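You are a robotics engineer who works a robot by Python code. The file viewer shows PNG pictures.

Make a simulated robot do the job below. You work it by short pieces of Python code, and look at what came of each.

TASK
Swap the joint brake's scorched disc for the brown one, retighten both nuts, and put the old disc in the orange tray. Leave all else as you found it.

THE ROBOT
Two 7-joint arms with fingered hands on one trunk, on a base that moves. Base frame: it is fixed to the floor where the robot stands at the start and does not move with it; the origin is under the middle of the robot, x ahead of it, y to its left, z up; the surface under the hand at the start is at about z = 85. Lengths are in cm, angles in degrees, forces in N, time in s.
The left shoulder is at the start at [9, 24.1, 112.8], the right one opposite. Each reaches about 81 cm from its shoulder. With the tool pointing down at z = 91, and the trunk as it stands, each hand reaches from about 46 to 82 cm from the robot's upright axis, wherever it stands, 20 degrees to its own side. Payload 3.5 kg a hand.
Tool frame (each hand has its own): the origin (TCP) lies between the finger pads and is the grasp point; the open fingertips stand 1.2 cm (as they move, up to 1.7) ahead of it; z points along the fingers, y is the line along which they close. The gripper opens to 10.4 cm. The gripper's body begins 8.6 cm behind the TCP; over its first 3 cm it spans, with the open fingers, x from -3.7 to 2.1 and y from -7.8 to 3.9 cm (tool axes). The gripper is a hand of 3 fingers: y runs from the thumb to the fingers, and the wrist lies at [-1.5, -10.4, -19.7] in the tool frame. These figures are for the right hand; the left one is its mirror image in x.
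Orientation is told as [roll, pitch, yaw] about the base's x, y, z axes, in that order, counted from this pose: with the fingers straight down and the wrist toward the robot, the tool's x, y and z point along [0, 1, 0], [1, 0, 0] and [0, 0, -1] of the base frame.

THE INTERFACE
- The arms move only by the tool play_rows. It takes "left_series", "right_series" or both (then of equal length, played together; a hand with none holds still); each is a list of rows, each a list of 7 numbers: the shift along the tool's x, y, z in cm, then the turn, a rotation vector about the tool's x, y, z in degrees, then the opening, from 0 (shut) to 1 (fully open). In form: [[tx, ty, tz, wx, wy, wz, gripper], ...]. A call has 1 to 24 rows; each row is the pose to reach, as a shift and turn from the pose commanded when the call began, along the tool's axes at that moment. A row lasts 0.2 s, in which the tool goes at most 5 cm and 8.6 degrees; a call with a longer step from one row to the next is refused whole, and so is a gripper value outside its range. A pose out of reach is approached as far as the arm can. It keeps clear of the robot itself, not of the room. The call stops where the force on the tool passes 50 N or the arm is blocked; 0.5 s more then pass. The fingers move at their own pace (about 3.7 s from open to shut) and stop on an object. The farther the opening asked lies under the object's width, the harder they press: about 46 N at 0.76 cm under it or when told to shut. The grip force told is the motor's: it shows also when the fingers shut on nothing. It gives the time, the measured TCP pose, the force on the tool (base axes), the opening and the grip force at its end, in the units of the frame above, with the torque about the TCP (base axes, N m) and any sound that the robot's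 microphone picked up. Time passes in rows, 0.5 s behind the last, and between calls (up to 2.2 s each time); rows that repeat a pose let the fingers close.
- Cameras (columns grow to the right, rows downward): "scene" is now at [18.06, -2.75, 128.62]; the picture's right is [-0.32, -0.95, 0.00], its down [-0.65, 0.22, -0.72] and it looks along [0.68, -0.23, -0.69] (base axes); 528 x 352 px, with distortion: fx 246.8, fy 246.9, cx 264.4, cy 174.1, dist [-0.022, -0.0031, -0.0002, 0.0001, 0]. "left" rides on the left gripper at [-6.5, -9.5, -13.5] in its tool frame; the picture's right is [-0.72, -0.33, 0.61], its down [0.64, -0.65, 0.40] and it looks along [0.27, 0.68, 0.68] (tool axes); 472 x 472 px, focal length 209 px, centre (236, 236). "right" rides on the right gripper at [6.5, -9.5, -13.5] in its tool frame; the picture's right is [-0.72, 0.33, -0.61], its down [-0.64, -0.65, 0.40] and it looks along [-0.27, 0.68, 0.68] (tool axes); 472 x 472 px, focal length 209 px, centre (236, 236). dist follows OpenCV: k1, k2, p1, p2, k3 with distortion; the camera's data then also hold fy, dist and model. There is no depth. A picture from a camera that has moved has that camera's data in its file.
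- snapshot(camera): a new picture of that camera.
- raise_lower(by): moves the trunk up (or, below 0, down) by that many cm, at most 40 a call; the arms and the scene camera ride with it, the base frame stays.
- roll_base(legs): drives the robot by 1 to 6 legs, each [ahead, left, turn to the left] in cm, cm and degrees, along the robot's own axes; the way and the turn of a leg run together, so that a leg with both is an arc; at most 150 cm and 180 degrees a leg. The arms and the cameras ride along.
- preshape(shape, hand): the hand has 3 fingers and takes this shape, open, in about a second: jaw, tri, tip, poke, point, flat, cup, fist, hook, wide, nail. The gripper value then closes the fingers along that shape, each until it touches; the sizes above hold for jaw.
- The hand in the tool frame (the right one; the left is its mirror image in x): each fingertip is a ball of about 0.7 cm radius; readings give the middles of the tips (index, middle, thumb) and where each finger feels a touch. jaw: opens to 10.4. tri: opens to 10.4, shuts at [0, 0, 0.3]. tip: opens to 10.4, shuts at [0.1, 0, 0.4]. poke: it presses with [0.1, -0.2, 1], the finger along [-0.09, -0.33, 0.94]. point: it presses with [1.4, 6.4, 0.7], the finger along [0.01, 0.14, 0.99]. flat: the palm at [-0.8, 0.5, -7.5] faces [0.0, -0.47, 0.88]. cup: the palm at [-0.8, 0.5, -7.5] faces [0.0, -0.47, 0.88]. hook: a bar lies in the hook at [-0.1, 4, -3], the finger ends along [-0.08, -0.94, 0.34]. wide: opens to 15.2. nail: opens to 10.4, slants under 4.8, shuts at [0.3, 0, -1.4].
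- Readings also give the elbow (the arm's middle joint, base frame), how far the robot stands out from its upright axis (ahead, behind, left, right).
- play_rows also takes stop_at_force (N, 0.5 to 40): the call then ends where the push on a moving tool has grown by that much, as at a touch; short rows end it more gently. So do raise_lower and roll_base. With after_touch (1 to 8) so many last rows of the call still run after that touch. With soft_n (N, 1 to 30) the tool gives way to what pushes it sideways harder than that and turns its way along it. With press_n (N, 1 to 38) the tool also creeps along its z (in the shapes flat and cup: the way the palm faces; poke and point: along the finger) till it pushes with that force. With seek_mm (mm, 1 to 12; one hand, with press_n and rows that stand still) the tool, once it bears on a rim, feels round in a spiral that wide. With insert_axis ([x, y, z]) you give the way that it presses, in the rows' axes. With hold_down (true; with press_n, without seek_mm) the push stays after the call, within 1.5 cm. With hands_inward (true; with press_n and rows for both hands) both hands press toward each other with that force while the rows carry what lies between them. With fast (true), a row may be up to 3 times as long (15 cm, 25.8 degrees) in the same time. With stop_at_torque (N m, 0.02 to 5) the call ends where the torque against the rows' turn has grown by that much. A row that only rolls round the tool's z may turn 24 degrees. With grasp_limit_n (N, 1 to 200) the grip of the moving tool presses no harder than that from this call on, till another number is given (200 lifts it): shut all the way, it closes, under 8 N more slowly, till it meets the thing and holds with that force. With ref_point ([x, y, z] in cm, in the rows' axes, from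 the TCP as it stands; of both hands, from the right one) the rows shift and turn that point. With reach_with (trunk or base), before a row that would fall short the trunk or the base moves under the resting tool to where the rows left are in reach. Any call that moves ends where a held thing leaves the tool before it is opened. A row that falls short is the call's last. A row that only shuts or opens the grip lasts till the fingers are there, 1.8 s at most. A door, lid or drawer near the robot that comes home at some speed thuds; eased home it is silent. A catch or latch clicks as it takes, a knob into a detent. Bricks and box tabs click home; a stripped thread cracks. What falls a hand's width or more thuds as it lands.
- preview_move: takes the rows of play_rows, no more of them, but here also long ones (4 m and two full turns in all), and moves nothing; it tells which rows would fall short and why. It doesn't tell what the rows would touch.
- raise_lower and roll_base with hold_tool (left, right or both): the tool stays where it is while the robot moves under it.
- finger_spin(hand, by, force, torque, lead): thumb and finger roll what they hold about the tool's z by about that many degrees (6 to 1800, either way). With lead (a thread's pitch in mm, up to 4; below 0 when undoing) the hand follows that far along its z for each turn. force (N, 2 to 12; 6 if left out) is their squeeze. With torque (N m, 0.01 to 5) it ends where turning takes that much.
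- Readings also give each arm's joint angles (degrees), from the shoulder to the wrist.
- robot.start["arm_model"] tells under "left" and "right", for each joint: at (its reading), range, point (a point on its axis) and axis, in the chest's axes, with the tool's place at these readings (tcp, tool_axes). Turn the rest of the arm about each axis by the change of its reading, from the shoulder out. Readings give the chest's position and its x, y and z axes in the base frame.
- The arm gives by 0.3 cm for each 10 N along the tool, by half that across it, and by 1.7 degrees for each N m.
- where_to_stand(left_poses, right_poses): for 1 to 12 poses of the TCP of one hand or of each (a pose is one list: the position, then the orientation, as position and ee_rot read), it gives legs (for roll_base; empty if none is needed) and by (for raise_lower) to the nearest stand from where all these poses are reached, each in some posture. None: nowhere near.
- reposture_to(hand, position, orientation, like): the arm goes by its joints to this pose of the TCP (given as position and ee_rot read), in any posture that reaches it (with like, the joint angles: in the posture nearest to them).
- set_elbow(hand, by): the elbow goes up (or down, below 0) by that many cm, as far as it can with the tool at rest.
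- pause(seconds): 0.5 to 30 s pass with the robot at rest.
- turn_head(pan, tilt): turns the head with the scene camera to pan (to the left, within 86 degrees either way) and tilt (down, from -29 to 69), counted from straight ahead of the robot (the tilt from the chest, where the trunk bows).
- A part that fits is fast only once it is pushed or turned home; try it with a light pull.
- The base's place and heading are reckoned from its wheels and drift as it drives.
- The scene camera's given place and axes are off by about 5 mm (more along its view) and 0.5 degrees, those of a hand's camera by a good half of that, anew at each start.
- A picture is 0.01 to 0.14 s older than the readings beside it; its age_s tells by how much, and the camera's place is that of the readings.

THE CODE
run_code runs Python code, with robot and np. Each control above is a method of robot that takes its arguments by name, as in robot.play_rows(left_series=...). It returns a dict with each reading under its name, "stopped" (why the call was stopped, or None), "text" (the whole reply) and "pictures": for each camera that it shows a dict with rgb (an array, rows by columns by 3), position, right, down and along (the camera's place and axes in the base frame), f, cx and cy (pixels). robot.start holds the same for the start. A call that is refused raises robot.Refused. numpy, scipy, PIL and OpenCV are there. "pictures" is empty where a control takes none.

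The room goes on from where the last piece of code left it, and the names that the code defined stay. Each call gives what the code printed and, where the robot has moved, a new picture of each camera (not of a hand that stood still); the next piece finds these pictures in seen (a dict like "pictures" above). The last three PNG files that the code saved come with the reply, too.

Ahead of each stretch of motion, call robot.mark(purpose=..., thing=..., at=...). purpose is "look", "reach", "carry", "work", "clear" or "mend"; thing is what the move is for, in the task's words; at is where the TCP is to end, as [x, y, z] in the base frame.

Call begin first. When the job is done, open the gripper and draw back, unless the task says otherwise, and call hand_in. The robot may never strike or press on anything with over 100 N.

Request:
begin()

```text
The code runs in /workdir/runs/start0.
time: 0.0
left_position: [49.66, 13.97, 106.55]
left_ee_rot: [0.0, 0.1, 0.1]
left_ft_force: [-0.4, 0.3, -0.6]
left_moment: [-0.02, 0.03, 0.0]
left_opening: 10.37
left_finger_force: 0.0
left_shape: jaw
left_fingertips: [[-0.55, 5.78, 0.36], [1.11, 5.84, 0.35], [0.05, -5.88, 0.26]]
left_joint angles: [92.2, 32.1, -50.7, 119.5, 59.4, -115.2, 66.9]
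left_elbow: [35.6, 38.15, 110.5]
right_position: [48.95, -28.7, 111.26]
right_ee_rot: [-0.1, 0.0, 0.0]
right_ft_force: [0.0, -0.7, 0.4]
right_moment: [-0.01, 0.02, -0.01]
right_opening: 10.37
right_finger_force: 0.0
right_shape: jaw
right_fingertips: [[0.64, 5.81, 0.21], [-1.09, 5.93, 0.41], [0.01, -5.8, 0.24]]
right_joint angles: [87.3, 51.0, -31.1, 117.1, 68.6, -115.2, 45.3]
right_elbow: [28.96, -46.69, 110.4]
trunk travel left (down, up): [-22.6, 52.8]
robot x, y, heading: [0.1, 0.13, 0.1]
stands out: [57.3, 24.0, 45.5, 54.4]
chest position: [7.03, -0.0, 113.27]
chest axes: [[0.9809, 0.0, -0.1946], [0.0, 1.0, 0.0], [0.1946, 0.0, 0.9809]]
head pan, tilt: [-18.9, 43.7]
at 0 s; pictures: scene, right, left
```

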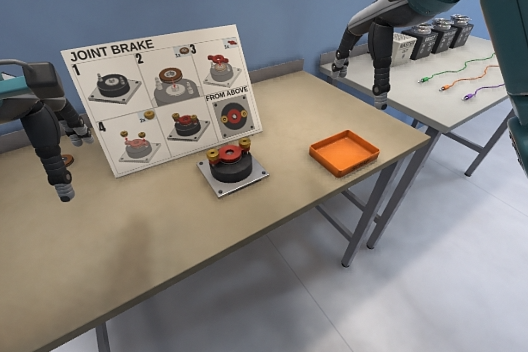

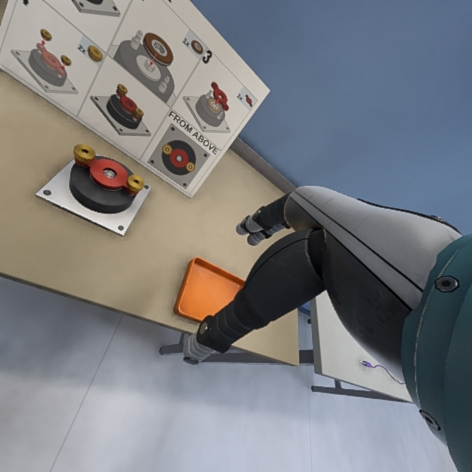

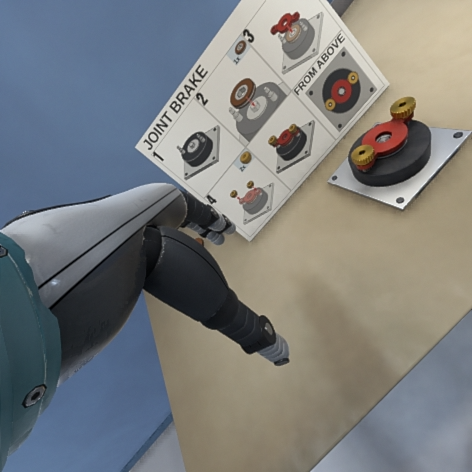

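```python
from PIL import Image
import cv2, json
S=robot.start
print(S.keys())
for k,p in S['pictures'].items():
    print(k,{a:(b if a!='rgb' else b.shape) for a,b in p.items()})
def crop(p,box,s,name):
    im=Image.fromarray(p['rgb'] if isinstance(p,dict) else p).crop(box)
    im=im.resize((int(im.width*s),int(im.height*s)),Image.LANCZOS); im.save(name)
P=S['pictures']
crop(P['scene'],(40,10,290,210),5,'a.png')
crop(P['right'],(0,0,280,250),4.5,'b.png')
crop(P['left'],(130,0,472,260),4,'c.png')
print(S['arm_model'])
```

```text
dict_keys(['stopped', 'text', 'time', 'left_position', 'left_ee_rot', 'left_ft_force', 'left_moment', 'left_opening', 'left_finger_force', 'left_shape', 'left_fingertips', 'left_joint angles', 'left_elbow', 'right_position', 'right_ee_rot', 'right_ft_force', 'right_moment', 'right_opening', 'right_finger_force', 'right_shape', 'right_fingertips', 'right_joint angles', 'right_elbow', 'trunk travel left (down, up)', 'robot x, y, heading', 'stands out', 'chest position', 'chest axes', 'head pan, tilt', 'pictures', 'arm_model'])
scene {'position': array([ 18.06,  -2.75, 128.62]), 'right': array([-0.324 , -0.9461,  0.    ]), 'down': array([-0.6537,  0.2238, -0.7229]), 'along': array([ 0.6839, -0.2342, -0.6909]), 'f': 246.8, 'cx': 264.4, 'cy': 174.1, 'fy': 246.9, 'dist': array([-0.022 , -0.0031, -0.0002,  0.0001,  0.    ]), 'model': 'radial', 'age_s': 0.023, 'rgb': (352, 528, 3)}
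right {'position': array([ 39.39, -22.28, 124.62]), 'right': array([ 0.3256, -0.7188,  0.6143]), 'down': array([-0.652 , -0.6411, -0.4048]), 'along': array([ 0.6847, -0.2688, -0.6774]), 'f': 209.2, 'cx': 236.0, 'cy': 236.0, 'age_s': 0.045, 'rgb': (472, 472, 3)}
left {'position': array([ 40.17,   7.46, 120.03]), 'right': array([-0.3277, -0.718 , -0.6141]), 'down': array([-0.652 ,  0.6422, -0.4029]), 'along': array([ 0.6837,  0.2683, -0.6786]), 'f': 209.2, 'cx': 236.0, 'cy': 236.0, 'age_s': 0.02, 'rgb': (472, 472, 3)}
{'left': {'at': [92.17, 32.11, -50.71, 119.52, 59.44, -115.17, 66.88], 'range': [[-66.0, 170.0], [-23.0, 147.0], [-147.0, 147.0], [2.0, 144.0], [-164.0, 164.0], [-115.0, 115.0], [-172.0, 172.0]], 'point': [[2.0, 17.35, 0.0], [2.0, 24.05, 0.0], [9.66, 28.86, 0.29], [28.64, 38.2, 2.83], [30.59, 31.18, 8.71], [29.07, 15.43, 19.09], [33.17, 15.43, 15.43]], 'axis': [[0.0, -1.0, 0.0], [-0.0378, 0.0, 0.9993], [-0.8464, -0.5315, -0.032], [0.3656, -0.5364, -0.7607], [0.0802, 0.8324, -0.5484], [-0.6126, -0.3928, -0.6859], [-0.7458, -0.0001, 0.6662]], 'slides': [False, False, False, False, False, False, False], 'tcp': [43.16, 13.92, 1.78], 'tool_axes': [[-0.0002, 1.0, 0.0], [0.9809, 0.0002, 0.1947], [0.1947, 0.0, -0.9809]]}, 'right': {'at': [87.3, 51.04, -31.1, 117.1, 68.56, -115.17, 45.26], 'range': [[-66.0, 170.0], [-23.0, 147.0], [-147.0, 147.0], [2.0, 144.0], [-164.0, 164.0], [-115.0, 115.0], [-172.0, 172.0]], 'point': [[2.0, -17.35, 0.0], [2.0, -24.05, 0.0], [7.68, -31.09, -0.27], [22.21, -46.57, 1.51], [25.35, -42.4, 9.28], [27.38, -30.22, 23.63], [31.48, -30.22, 19.97]], 'axis': [[0.0, -1.0, 0.0], [-0.0471, 0.0, -0.9989], [0.6281, -0.7776, -0.0296], [-0.6407, -0.5384, 0.5474], [0.107, 0.6434, 0.758], [0.4735, -0.7034, 0.5301], [0.7458, -0.0001, -0.6662]], 'slides':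 [False, False, False, False, False, False, False], 'tcp': [41.46, -28.72, 6.32], 'tool_axes': [[-0.0003, 1.0, -0.0005], [0.9809, 0.0004, 0.1947], [0.1947, -0.0004, -0.9809]]}}
at 0 s; pictures: a.png, b.png, c.png
```

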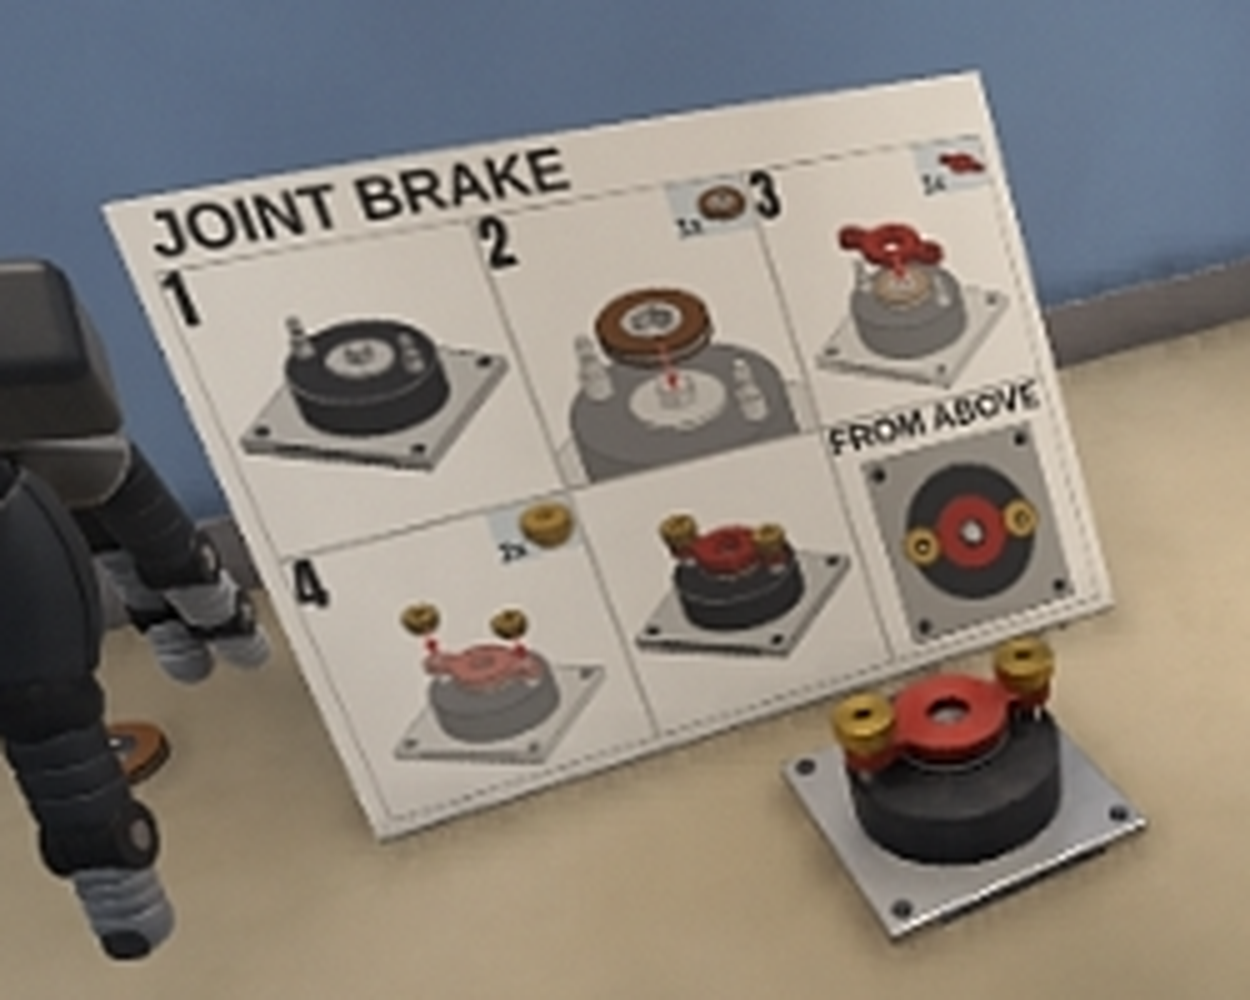

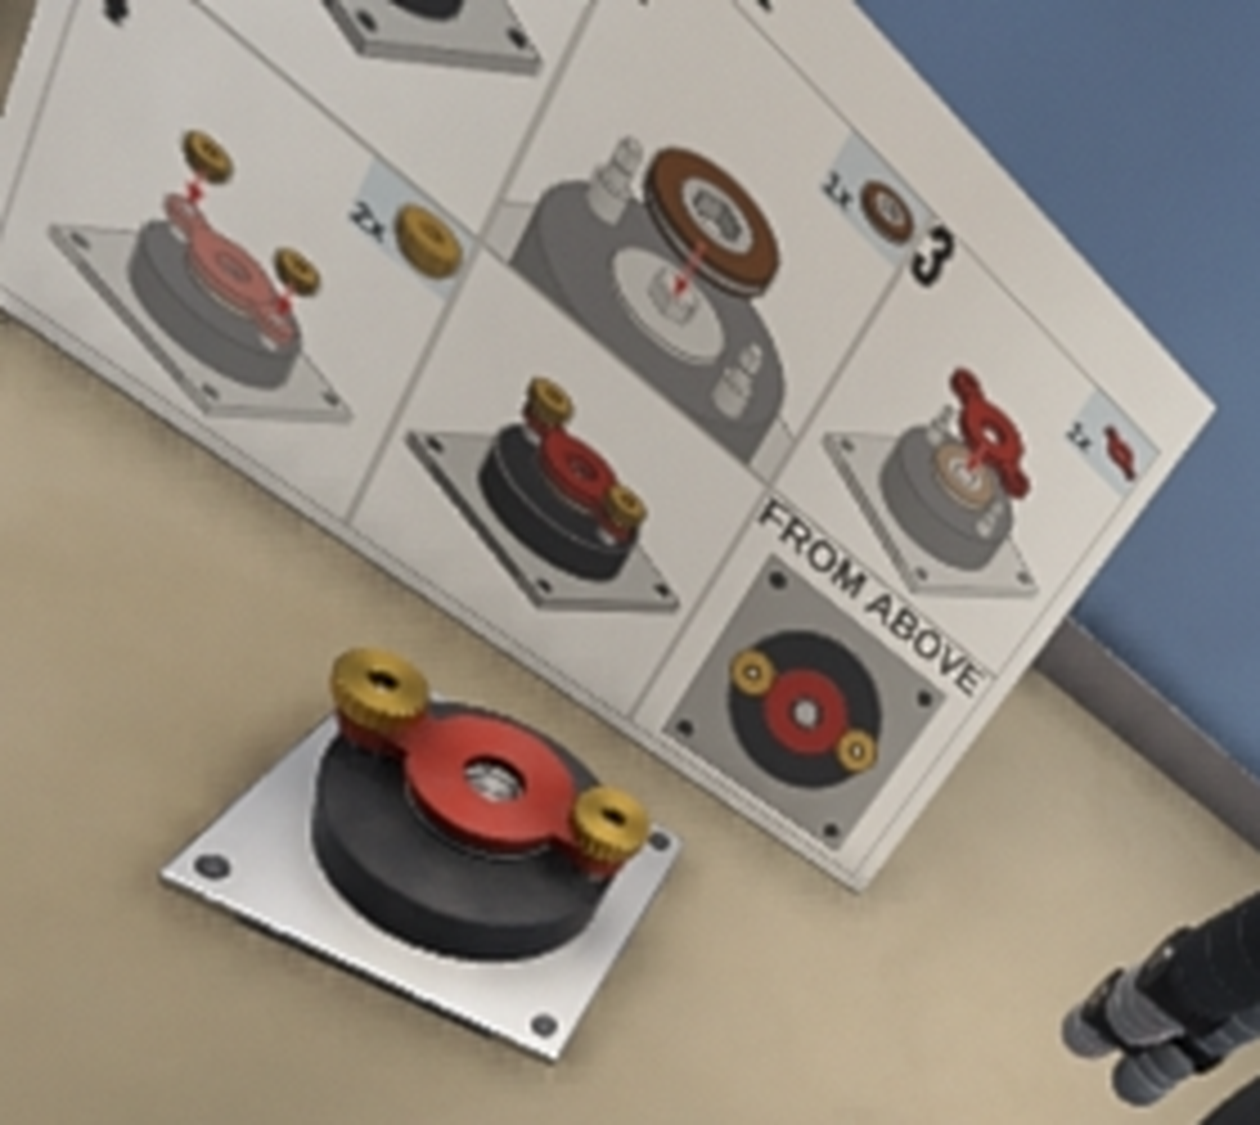

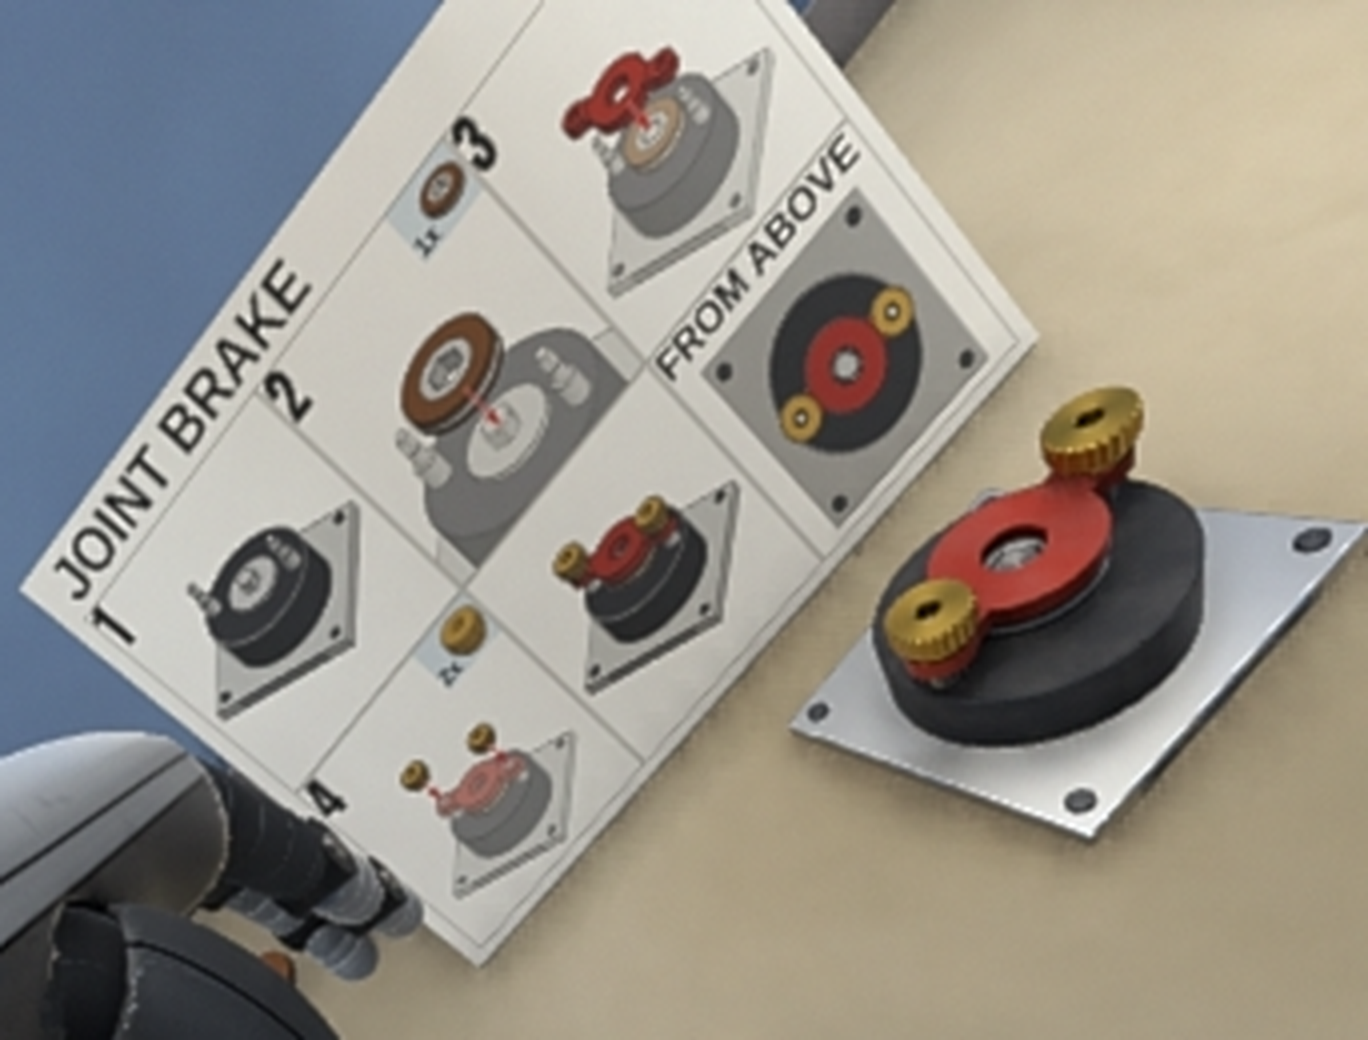

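```python
from scipy.spatial.transform import Rotation as Rot
from scipy.optimize import least_squares
def camR(p):
    M=np.array([p['right'],p['down'],p['along']],float)
    U,_,V=np.linalg.svd(M); return U@V
def K_(p): return np.array([[p['f'],0,p['cx']],[0,p.get('fy',p['f']),p['cy']],[0,0,1.]])
def ray(p,u,v):
    d=np.array(p.get('dist',np.zeros(5)),float)
    x=cv2.undistortPoints(np.array([[[u,v]]],float),K_(p),d)[0,0]
    r=camR(p).T@np.array([x[0],x[1],1.]); return np.array(p['position'],float),r/np.linalg.norm(r)
def proj(p,X):
    X=np.atleast_2d(np.array(X,float)); c=(X-p['position'])@camR(p).T
    d=np.array(p.get('dist',np.zeros(5)),float)
    return cv2.projectPoints(c.reshape(-1,1,3),np.zeros(3),np.zeros(3),K_(p),d)[0][:,0]
def onz(p,u,v,z):
    o,r=ray(p,u,v); return o+r*(z-o[2])/r[2]
def tri(obs):
    A=np.zeros((3,3));b=np.zeros(3)
    for p,u,v in obs:
        o,r=ray(p,u,v); M=np.eye(3)-np.outer(r,r); A+=M;b+=M@o
    X=np.linalg.solve(A,b)
    return X,[np.round(proj(p,X)[0]-[u,v],1) for p,u,v in obs]
np.set_printoptions(precision=2,suppress=True,linewidth=150)
sa=lambda x,y:(P['scene'],40+x/5-.5,10+y/5-.5)
sb=lambda x,y:(P['right'],x/4.5-.5,y/4.5-.5)
sc=lambda x,y:(P['left'],130+x/4-.5,y/4-.5)
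pts={'nutL':[sa(862,714),sb(382,681),sc(929,609)],
'nutR':[sa(1023,656),sb(613,817),sc(1090,417)],
'red':[sa(950,710),sb(494,778),sc(1014,549)],
'boltNL':[sa(902,909),sb(212,866),sc(1080,800)],
'boltNR':[sa(1119,814),sb(544,1025),sc(1311,540)],
'boltFL':[sa(805,767),sc(818,711)],
'cornNL':[sa(893,936),sb(161,876),sc(1094,833)],
'cardBR':[sa(1114,604),sb(860,892),sc(1040,338)],
'cardBL':[sa(382,840),sc(479,966)],
'cardTL':[sa(103,205),sc(20,588)],
'cardTR':[sa(979,71),sb(1216,407)],
}
for k,o in pts.items(): print(k,*tri(o))
print('disc',onz(*sa(118,748),85.5))
for uv in [(309,147),(348,130),(379,150),(339,171)]: print('tray',onz(P['scene'],*uv,87.5))
crop(P['scene'],(190,130,280,205),12,'a.png')
crop(P['right'],(30,135,160,240),9,'b.png')
crop(P['left'],(322,90,472,215),8,'c.png')
```

```text
nutL [62.85 -5.49 93.5 ] [array([-0.4,  1.8]), array([ 0.6, -1.2]), array([ 0.7, -2.2])]
nutR [ 64.74 -13.49  93.53] [array([-0.6,  1.7]), array([ 0.7, -0.6]), array([ 0.9, -2.6])]
red [63.78 -9.49 91.94] [array([-0.8,  1.9]), array([ 0.7, -0.6]), array([ 1. , -2.9])]
boltNL [56.87 -5.21 86.86] [array([-0.7,  1.6]), array([ 0.4, -0.8]), array([ 0.9, -2.3])]
boltNR [ 59.54 -16.45  86.92] [array([-0.9,  1.6]), array([ 0.5, -0.3]), array([ 1.2, -3.1])]
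boltFL [68.23 -2.47 86.88] [array([-0.6,  1.2]), array([ 0.1, -1.9])]
cornNL [55.66 -4.57 86.59] [array([-0.4,  1.5]), array([ 0.3, -0.9]), array([ 0.7, -2. ])]
cardBR [ 77.4  -22.13  86.53] [array([-0.9,  1.6]), array([0.4, 0.1]), array([ 0.4, -2.8])]
cardBL [70.04 18.09 86.66] [array([-1.4,  0.8]), array([ 0.7, -1.4])]
cardTL [ 91.78  23.15 110.42] [array([-0.3, -0.1]), array([ 0.2, -0.1])]
cardTR [ 90.64 -19.54 112.3 ] [array([0.3, 1.6]), array([ 1.3, -1.8])]
disc [84.3  33.07 85.5 ]
tray [ 64.94 -31.66  87.5 ]
tray [ 68.67 -46.39  87.5 ]
tray [ 57.64 -49.02  87.5 ]
tray [ 53.88 -34.32  87.5 ]
at 0 s; pictures: a.png, b.png, c.png
```

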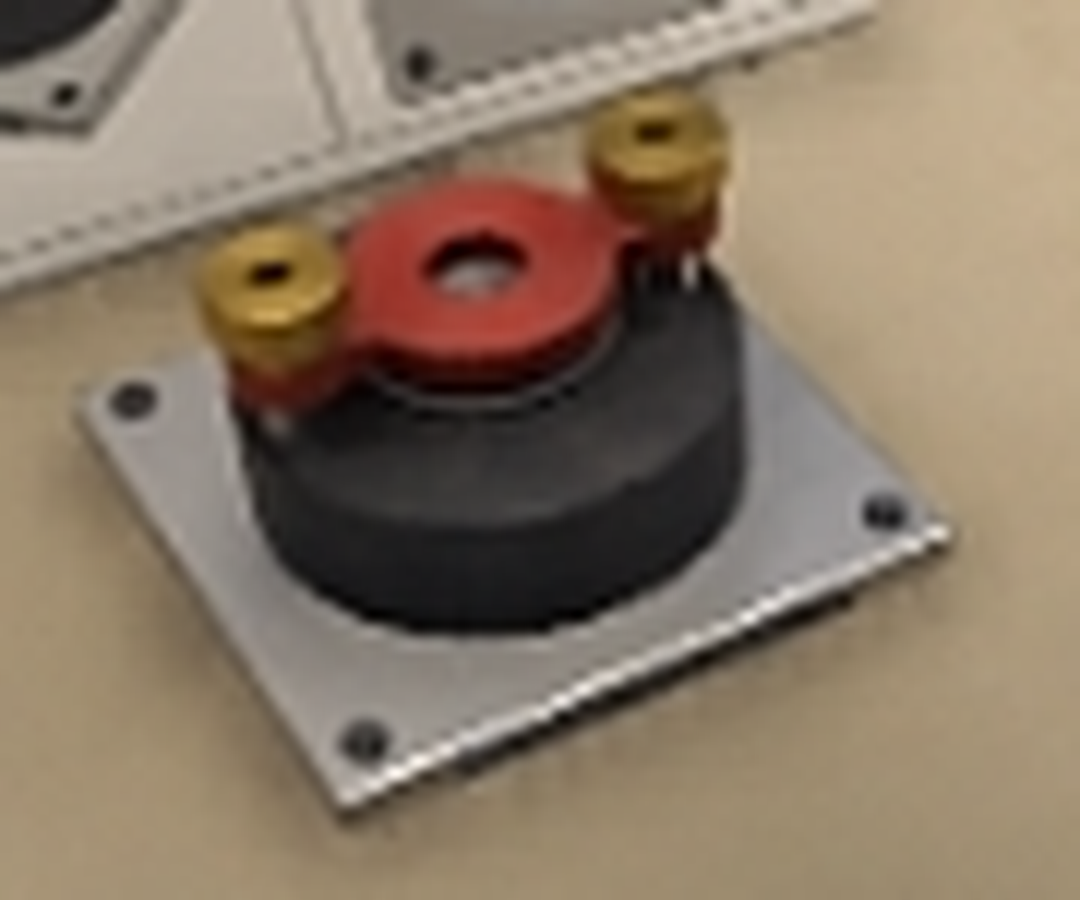

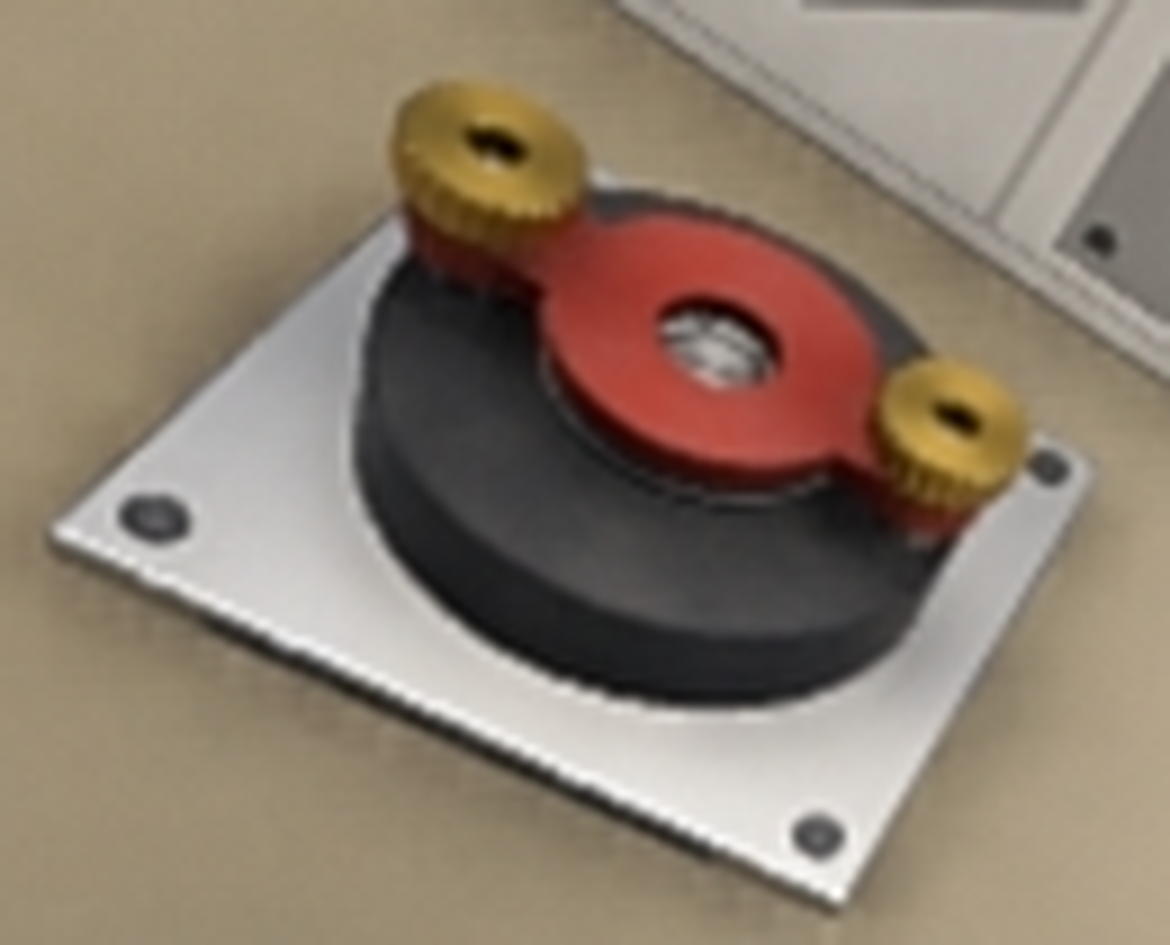

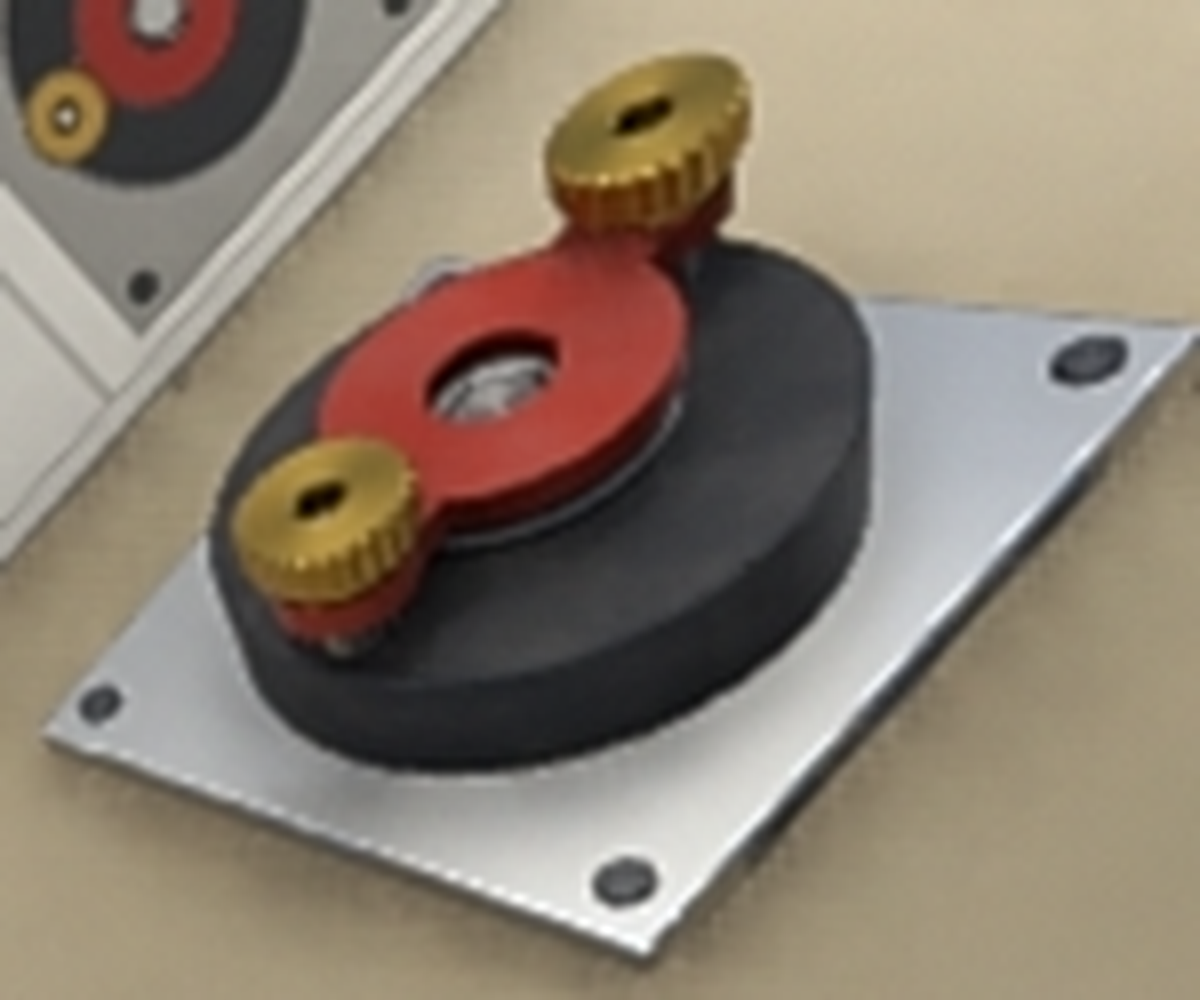

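```python
for uv in [(48,351),(240,243),(431,137),(303,72),(0,155)]: print('table',onz(P['scene'],*uv,85.5))
print(robot.where_to_stand(left_poses=[[84,33,86,0,0,13],[63.8,-9.5,91,0,0,13]],right_poses=[[62.85,-5.5,93,0,0,13],[64.7,-13.5,93,0,0,13],[61,-40,88,0,0,0]])['text'])
print(robot.where_to_stand(left_poses=[[84,33,86,0,0,0]])['text'])
print(robot.where_to_stand(left_poses=[[63.8,-9.5,91,0,0,13]],right_poses=[[62.85,-5.5,93,0,0,13],[64.7,-13.5,93,0,0,13],[61,-40,88,0,0,0]])['text'])
print(robot.preview_move(left_series=[[19,34,10,0,0,0,1],[19,34,20,0,0,0,1]])['text'])
crop(P['scene'],(0,90,130,210),8,'a.png')
```

```text
table [35.34 25.1  85.5 ]
table [43.8  -6.51 85.5 ]
table [ 59.76 -70.58  85.5 ]
table [117.87 -55.25  85.5 ]
table [92.58 51.38 85.5 ]
legs: [[15.0, 0.0, 0.0]]
by: -10.0
legs: [[15.0, 7.5, 0.0]]
by: -10.0
legs: [[7.5, -7.5, 0.0]]
by: 0.0
left hand would fall short: row 1, 2 (row 1: the arm is stretched; short by 7.8 cm and 0.0 degrees; the last pose is in reach with the trunk moved by -20.0 cm; with reach_with the robot looks for a place from which the rows are in reach)
left fingertips at the last pose, as now bent (base frame): [[89.5, 32.3, 86.2], [89.6, 34.0, 86.1], [77.8, 32.9, 86.3]]
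at 0 s; pictures: scene, a.png
```

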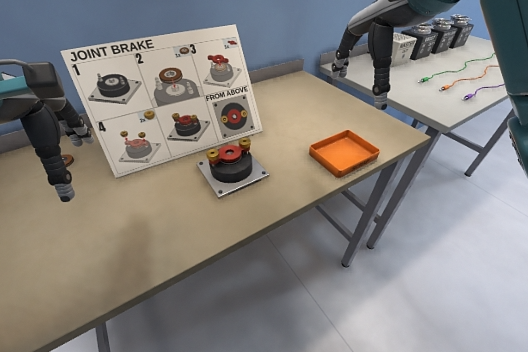

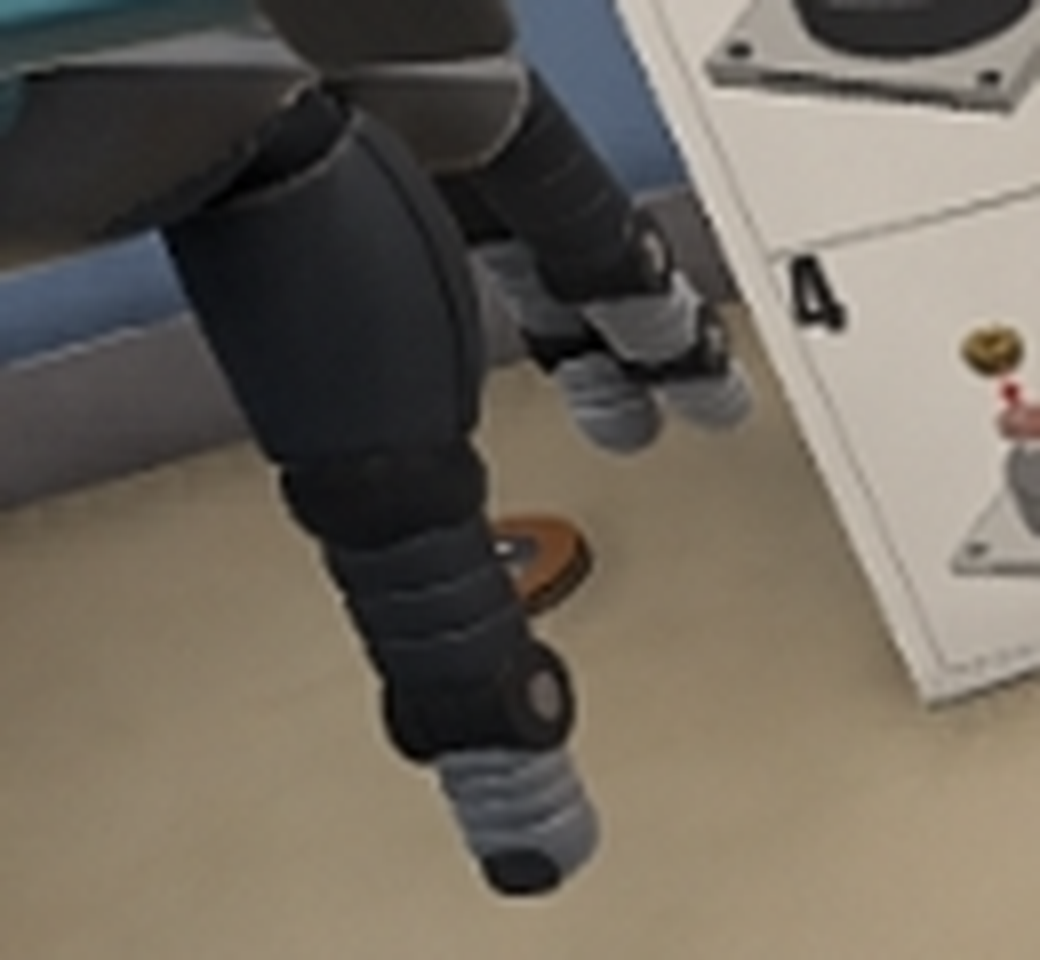

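```python
R0=np.array([[0,1,0],[1,0,0],[0,0,-1.]]).T
def Rof(e): return Rot.from_euler('xyz',e,degrees=True).as_matrix()@R0
AM=S['arm_model']
def fk(h,q):
    m=AM[h]; R=np.eye(3); t=np.zeros(3); pts=[]
    for i in range(7):
        a=np.array(m['axis'][i]); a/=np.linalg.norm(a); p=np.array(m['point'][i])
        pts.append(R@p+t)
        Ri=Rot.from_rotvec(a*np.radians(q[i]-m['at'][i])).as_matrix()
        t=R@(p-Ri@p)+t; R=R@Ri
    return R@np.array(m['tcp'])+t, R@np.array(m['tool_axes']).T, pts
Cp=np.array(S['chest position']); CR=np.array(S['chest axes']).T
p,R,_=fk('left',AM['left']['at']); print(CR@p+Cp, CR@R)
def ik(h,pos,e,stand=(0,0,0),q0=None):
    B=Rot.from_euler('z',stand[2],degrees=True).as_matrix()
    cp=B@Cp+[stand[0],stand[1],0]; cr=B@CR
    pt=cr.T@(np.array(pos)-cp); Rt=cr.T@Rof(e)
    rg=np.array(AM[h]['range']); mid=rg.mean(1); hw=(rg[:,1]-rg[:,0])/2
    def f(q):
        p,R,_=fk(h,q)
        return np.r_[p-pt,Rot.from_matrix(R@Rt.T).as_rotvec()*30,0.1*((q-mid)/hw)**4]
    q0=np.clip(AM[h]['at'],rg[:,0]+1,rg[:,1]-1)
    r=least_squares(f,q0,bounds=(rg[:,0],rg[:,1]),max_nfev=60)
    return np.round(r.x),round(float(np.linalg.norm(r.fun[:6])),2),np.round(cr@fk(h,r.x)[2][3]+cp)
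for st in [(0,0,0),(12,0,0),(8,2,-15),(9,0,-10)]:
    print(st)
    for h,pos,e in [('left',[84,33,86],[0,0,0]),('left',[84,33,86],[0,0,-20]),('left',[84,33,86],[0,0,25]),('left',[63.8,-9.5,91],[0,0,13]),('left',[63.8,-9.5,91],[0,0,-25]),('right',[62.85,-5.5,93],[0,0,13]),('right',[64.7,-13.5,93],[0,0,13]),('right',[61,-40,88],[0,0,0]),('right',[60,-24,87],[0,0,13]),('left',[60,6,87],[0,0,-10])]:
        print('  ',h,pos,e,*ik(h,pos,e,st))
for uv in [(105,351),(372,248),(345,266)]: print(onz(P['scene'],*uv,0))
print([onz(P['scene'],102,335,z) for z in (70,50,30,10)])
```

```text
[ 49.71  13.92 106.62] [[-0.  1.  0.]
 [ 1.  0.  0.]
 [ 0.  0. -1.]]
(0, 0, 0)
   left [84, 33, 86] [0, 0, 0] [ 88.  10. -11.  11.  18. -46.  -9.] 6.45 [ 39.  29. 109.]
   left [84, 33, 86] [0, 0, -20] [ 88.  12.  -4.  11.  28. -50. -38.] 7.82 [ 38.  30. 109.]
   left [84, 33, 86] [0, 0, 25] [ 89.   8. -35.  11.  18. -48.  31.] 6.26 [ 39.  27. 109.]
   left [63.8, -9.5, 91] [0, 0, 13] [ 98. -17. -90.  43.  51. -79.  77.] 0.0 [ 37.  12. 111.]
   left [63.8, -9.5, 91] [0, 0, -25] [ 92.  -5. -77.  57.  53. -66.  38.] 0.0 [ 39.  19. 109.]
   right [62.85, -5.5, 93] [0, 0, 13] [ 95.  22. -81.  86.  55. -73.  53.] 0.0 [ 38. -33. 110.]
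   right [64.7, -13.5, 93] [0, 0, 13] [ 85.  30. -66.  86.  52. -75.  38.] 0.0 [ 36. -37. 107.]
   right [61, -40, 88] [0, 0, 0] [ 55.  53. -31.  89.  52. -72.  18.] 0.0 [ 24. -47. 101.]
   right [60, -24, 87] [0, 0, 13] [ 71.  49. -60. 100.  52. -67.  34.] 0.0 [ 28. -45. 103.]
   left [60, 6, 87] [0, 0, -10] [ 86.  24. -81.  93.  44. -74.  61.] 0.0 [ 37.  34. 106.]
(12, 0, 0)
   left [84, 33, 86] [0, 0, 0] [ 74.  31. -43.  55.  45. -64.  12.] 0.0 [ 46.  38. 102.]
   left [84, 33, 86] [0, 0, -20] [ 74.  25. -25.  44.  48. -67. -23.] 0.0 [ 47.  36. 102.]
   left [84, 33, 86] [0, 0, 25] [ 83.  32. -66.  57.  41. -68.  52.] 0.0 [ 47.  38. 105.]
   left [63.8, -9.5, 91] [0, 0, 13] [ 108.   -8. -101.   83.   62.  -88.  107.] 0.0 [ 50.  17. 116.]
   left [63.8, -9.5, 91] [0, 0, -25] [ 99.   5. -91.  94.  53. -73.  69.] 0.0 [ 51.  24. 112.]
   right [62.85, -5.5, 93] [0, 0, 13] [101.  31. -90. 117.  54. -80.  76.] 0.0 [ 48. -37. 113.]
   right [64.7, -13.5, 93] [0, 0, 13] [ 94.  45. -82. 119.  55. -77.  63.] 0.0 [ 44. -43. 110.]
   right [61, -40, 88] [0, 0, 0] [ 24.  78. -16. 118.  58. -62.  36.] 0.0 [ 25. -53. 107.]
   right [60, -24, 87] [0, 0, 13] [ 56.  63. -51. 129.  47. -74.  47.] 0.0 [ 33. -50. 103.]
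   left [60, 6, 87] [0, 0, -10] [ 86.  31. -87. 122.  40. -87.  80.] 0.0 [ 47.  37. 106.]
(8, 2, -15)
   left [84, 33, 86] [0, 0, 0] [ 69.  52. -45.  63.  53. -61.  19.] 0.0 [ 46.  40. 104.]
   left [84, 33, 86] [0, 0, -20] [ 68.  49. -36.  53.  65. -62. -15.] 0.0 [ 47.  39. 103.]
   left [84, 33, 86] [0, 0, 25] [ 75.  51. -58.  65.  42. -70.  54.] 0.0 [ 47.  39. 105.]
   left [63.8, -9.5, 91] [0, 0, 13] [101.  10. -93.  90.  54. -98. 106.] 0.01 [ 53.  18. 112.]
   left [63.8, -9.5, 91] [0, 0, -25] [ 96.  23. -88. 100.  51. -77.  71.] 0.0 [ 53.  24. 111.]
   right [62.85, -5.5, 93] [0, 0, 13] [ 99.  10. -87.  91.  57. -71.  58.] 0.0 [ 39. -34. 112.]
   right [64.7, -13.5, 93] [0, 0, 13] [ 91.  19. -77.  91.  56. -72.  44.] 0.0 [ 37. -38. 108.]
   right [61, -40, 88] [0, 0, 0] [ 72.  49. -57.  93.  57. -66.  23.] 0.0 [ 24. -49. 104.]
   right [60, -24, 87] [0, 0, 13] [ 82.  40. -77. 104.  54. -64.  38.] 0.0 [ 29. -46. 105.]
   left [60, 6, 87] [0, 0, -10] [ 83.  48. -83. 127.  40. -88.  83.] 0.0 [ 49.  37. 106.]
(9, 0, -10)
   left [84, 33, 86] [0, 0, 0] [ 72.  45. -45.  58.  52. -61.  15.] 0.0 [ 46.  38. 104.]
   left [84, 33, 86] [0, 0, -20] [ 72.  41. -34.  47.  62. -64. -20.] 0.0 [ 47.  37. 103.]
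   left [84, 33, 86] [0, 0, 25] [ 77.  44. -57.  61.  40. -69.  50.] 0.0 [ 47.  37. 105.]
   left [63.8, -9.5, 91] [0, 0, 13] [ 109.    6. -103.   90.   62.  -90.  110.] 0.0 [ 52.  17. 116.]
   left [63.8, -9.5, 91] [0, 0, -25] [ 98.  19. -90.  99.  52. -75.  70.] 0.0 [ 52.  24. 111.]
   right [62.85, -5.5, 93] [0, 0, 13] [ 95.  14. -83.  98.  52. -78.  62.] 0.0 [ 42. -35. 110.]
   right [64.7, -13.5, 93] [0, 0, 13] [ 94.  26. -81.  99.  56. -73.  52.] 0.0 [ 40. -41. 110.]
   right [61, -40, 88] [0, 0, 0] [ 53.  50. -33. 103.  49. -77.  22.] 0.0 [ 25. -50.  99.]
   right [60, -24, 87] [0, 0, 13] [ 82.  47. -78. 112.  51. -66.  46.] 0.0 [ 32. -49. 106.]
   left [60, 6, 87] [0, 0, -10] [ 87.  45. -87. 126.  41. -85.  83.] 0.0 [ 48.  37. 107.]
[62.05 55.87  0.  ]
[ 66.86 -85.11   0.  ]
[ 62.57 -64.43   0.  ]
[array([41.35, 24.84, 70.  ]), array([49.3 , 34.25, 50.  ]), array([57.24, 43.67, 30.  ]), array([65.19, 53.08, 10.  ])]
at 0 s; pictures: none, as the robot has not moved
```

```python
robot.mark(purpose='reach',thing="joint brake's left nut",at=[60.3,4.5,106.5])
r=robot.roll_base(legs=[[9,0.8,-10]]); print(r['text'])
robot.mark(purpose='look',thing='joint brake and brown disc',at=r['left_position'])
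r=robot.turn_head(pan=5,tilt=44); print(r['text'])
```

```text
time: 1.4
left_position: [60.49, 4.95, 106.44]
left_ee_rot: [-0.1, 0.0, -10.1]
left_ft_force: [-0.4, 0.1, 0.1]
left_moment: [-0.01, 0.0, 0.0]
left_opening: 10.37
left_finger_force: 0.1
left_shape: jaw
left_fingertips: [[-0.55, 5.78, 0.36], [1.11, 5.84, 0.35], [0.05, -5.88, 0.26]]
left_joint angles: [92.2, 32.1, -50.7, 119.5, 59.4, -115.2, 66.9]
left_elbow: [51.0, 31.26, 110.25]
right_position: [52.23, -36.89, 111.2]
right_ee_rot: [0.0, 0.0, -10.2]
right_ft_force: [0.0, 0.0, 0.1]
right_moment: [-0.02, 0.01, 0.0]
right_opening: 10.35
right_finger_force: 0.0
right_shape: jaw
right_fingertips: [[0.64, 5.81, 0.21], [-1.09, 5.93, 0.41], [0.01, -5.8, 0.24]]
right_joint angles: [87.3, 51.0, -31.1, 117.1, 68.6, -115.2, 45.3]
right_elbow: [29.66, -50.89, 110.51]
trunk travel left (down, up): [-22.6, 52.8]
robot x, y, heading: [8.99, 0.15, -10.2]
stands out: [57.3, 24.0, 45.5, 54.4]
chest position: [16.1, -1.15, 113.22]
chest axes: [[0.9652, -0.1739, -0.1951], [0.1773, 0.9842, 0.0], [0.192, -0.0346, 0.9808]]
head pan, tilt: [-18.9, 43.7]
time: 2.7
left_position: [60.5, 4.95, 106.48]
left_ee_rot: [-0.1, 0.0, -10.1]
left_ft_force: [0.9, -0.8, -0.1]
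left_moment: [0.0, -0.03, -0.02]
left_opening: 10.37
left_finger_force: 0.1
left_shape: jaw
left_fingertips: [[-0.55, 5.78, 0.36], [1.11, 5.84, 0.35], [0.05, -5.88, 0.26]]
left_joint angles: [92.2, 32.1, -50.7, 119.5, 59.4, -115.2, 66.9]
left_elbow: [51.0, 31.26, 110.25]
right_position: [52.21, -36.89, 111.24]
right_ee_rot: [0.0, 0.0, -10.2]
right_ft_force: [0.0, -0.6, 0.3]
right_moment: [-0.03, 0.02, 0.02]
right_opening: 10.35
right_finger_force: 0.0
right_shape: jaw
right_fingertips: [[0.64, 5.81, 0.21], [-1.09, 5.93, 0.41], [0.01, -5.8, 0.24]]
right_joint angles: [87.3, 51.0, -31.1, 117.1, 68.6, -115.2, 45.3]
right_elbow: [29.66, -50.89, 110.51]
trunk travel left (down, up): [-22.6, 52.8]
robot x, y, heading: [9.04, 0.15, -10.2]
stands out: [57.3, 24.0, 45.5, 54.4]
chest position: [16.1, -1.14, 113.23]
chest axes: [[0.9653, -0.1743, -0.1946], [0.1776, 0.9841, 0.0], [0.1915, -0.0346, 0.9809]]
head pan, tilt: [4.9, 44.0]
at 3 s; pictures: scene, right, left
```

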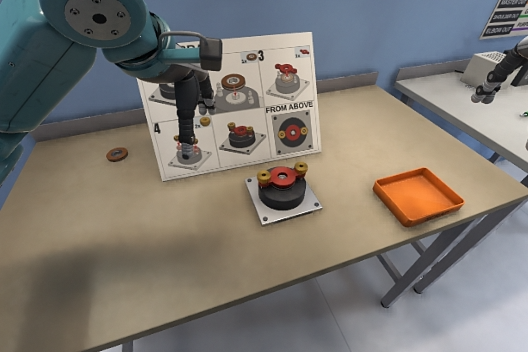

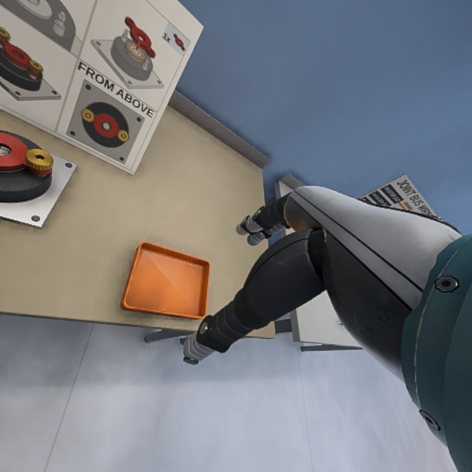

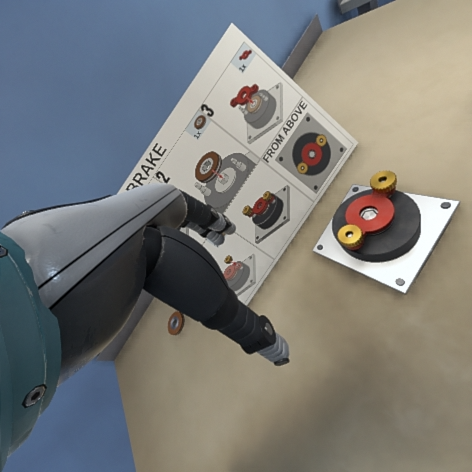

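```python
V1=dict(seen); R1=r
crop(V1['scene'],(240,150,330,230),12,'a.png')
crop(V1['right'],(0,120,100,235),9,'b.png')
crop(V1['left'],(305,160,465,300),8,'c.png')
```

```text
at 3 s; pictures: a.png, b.png, c.png
```

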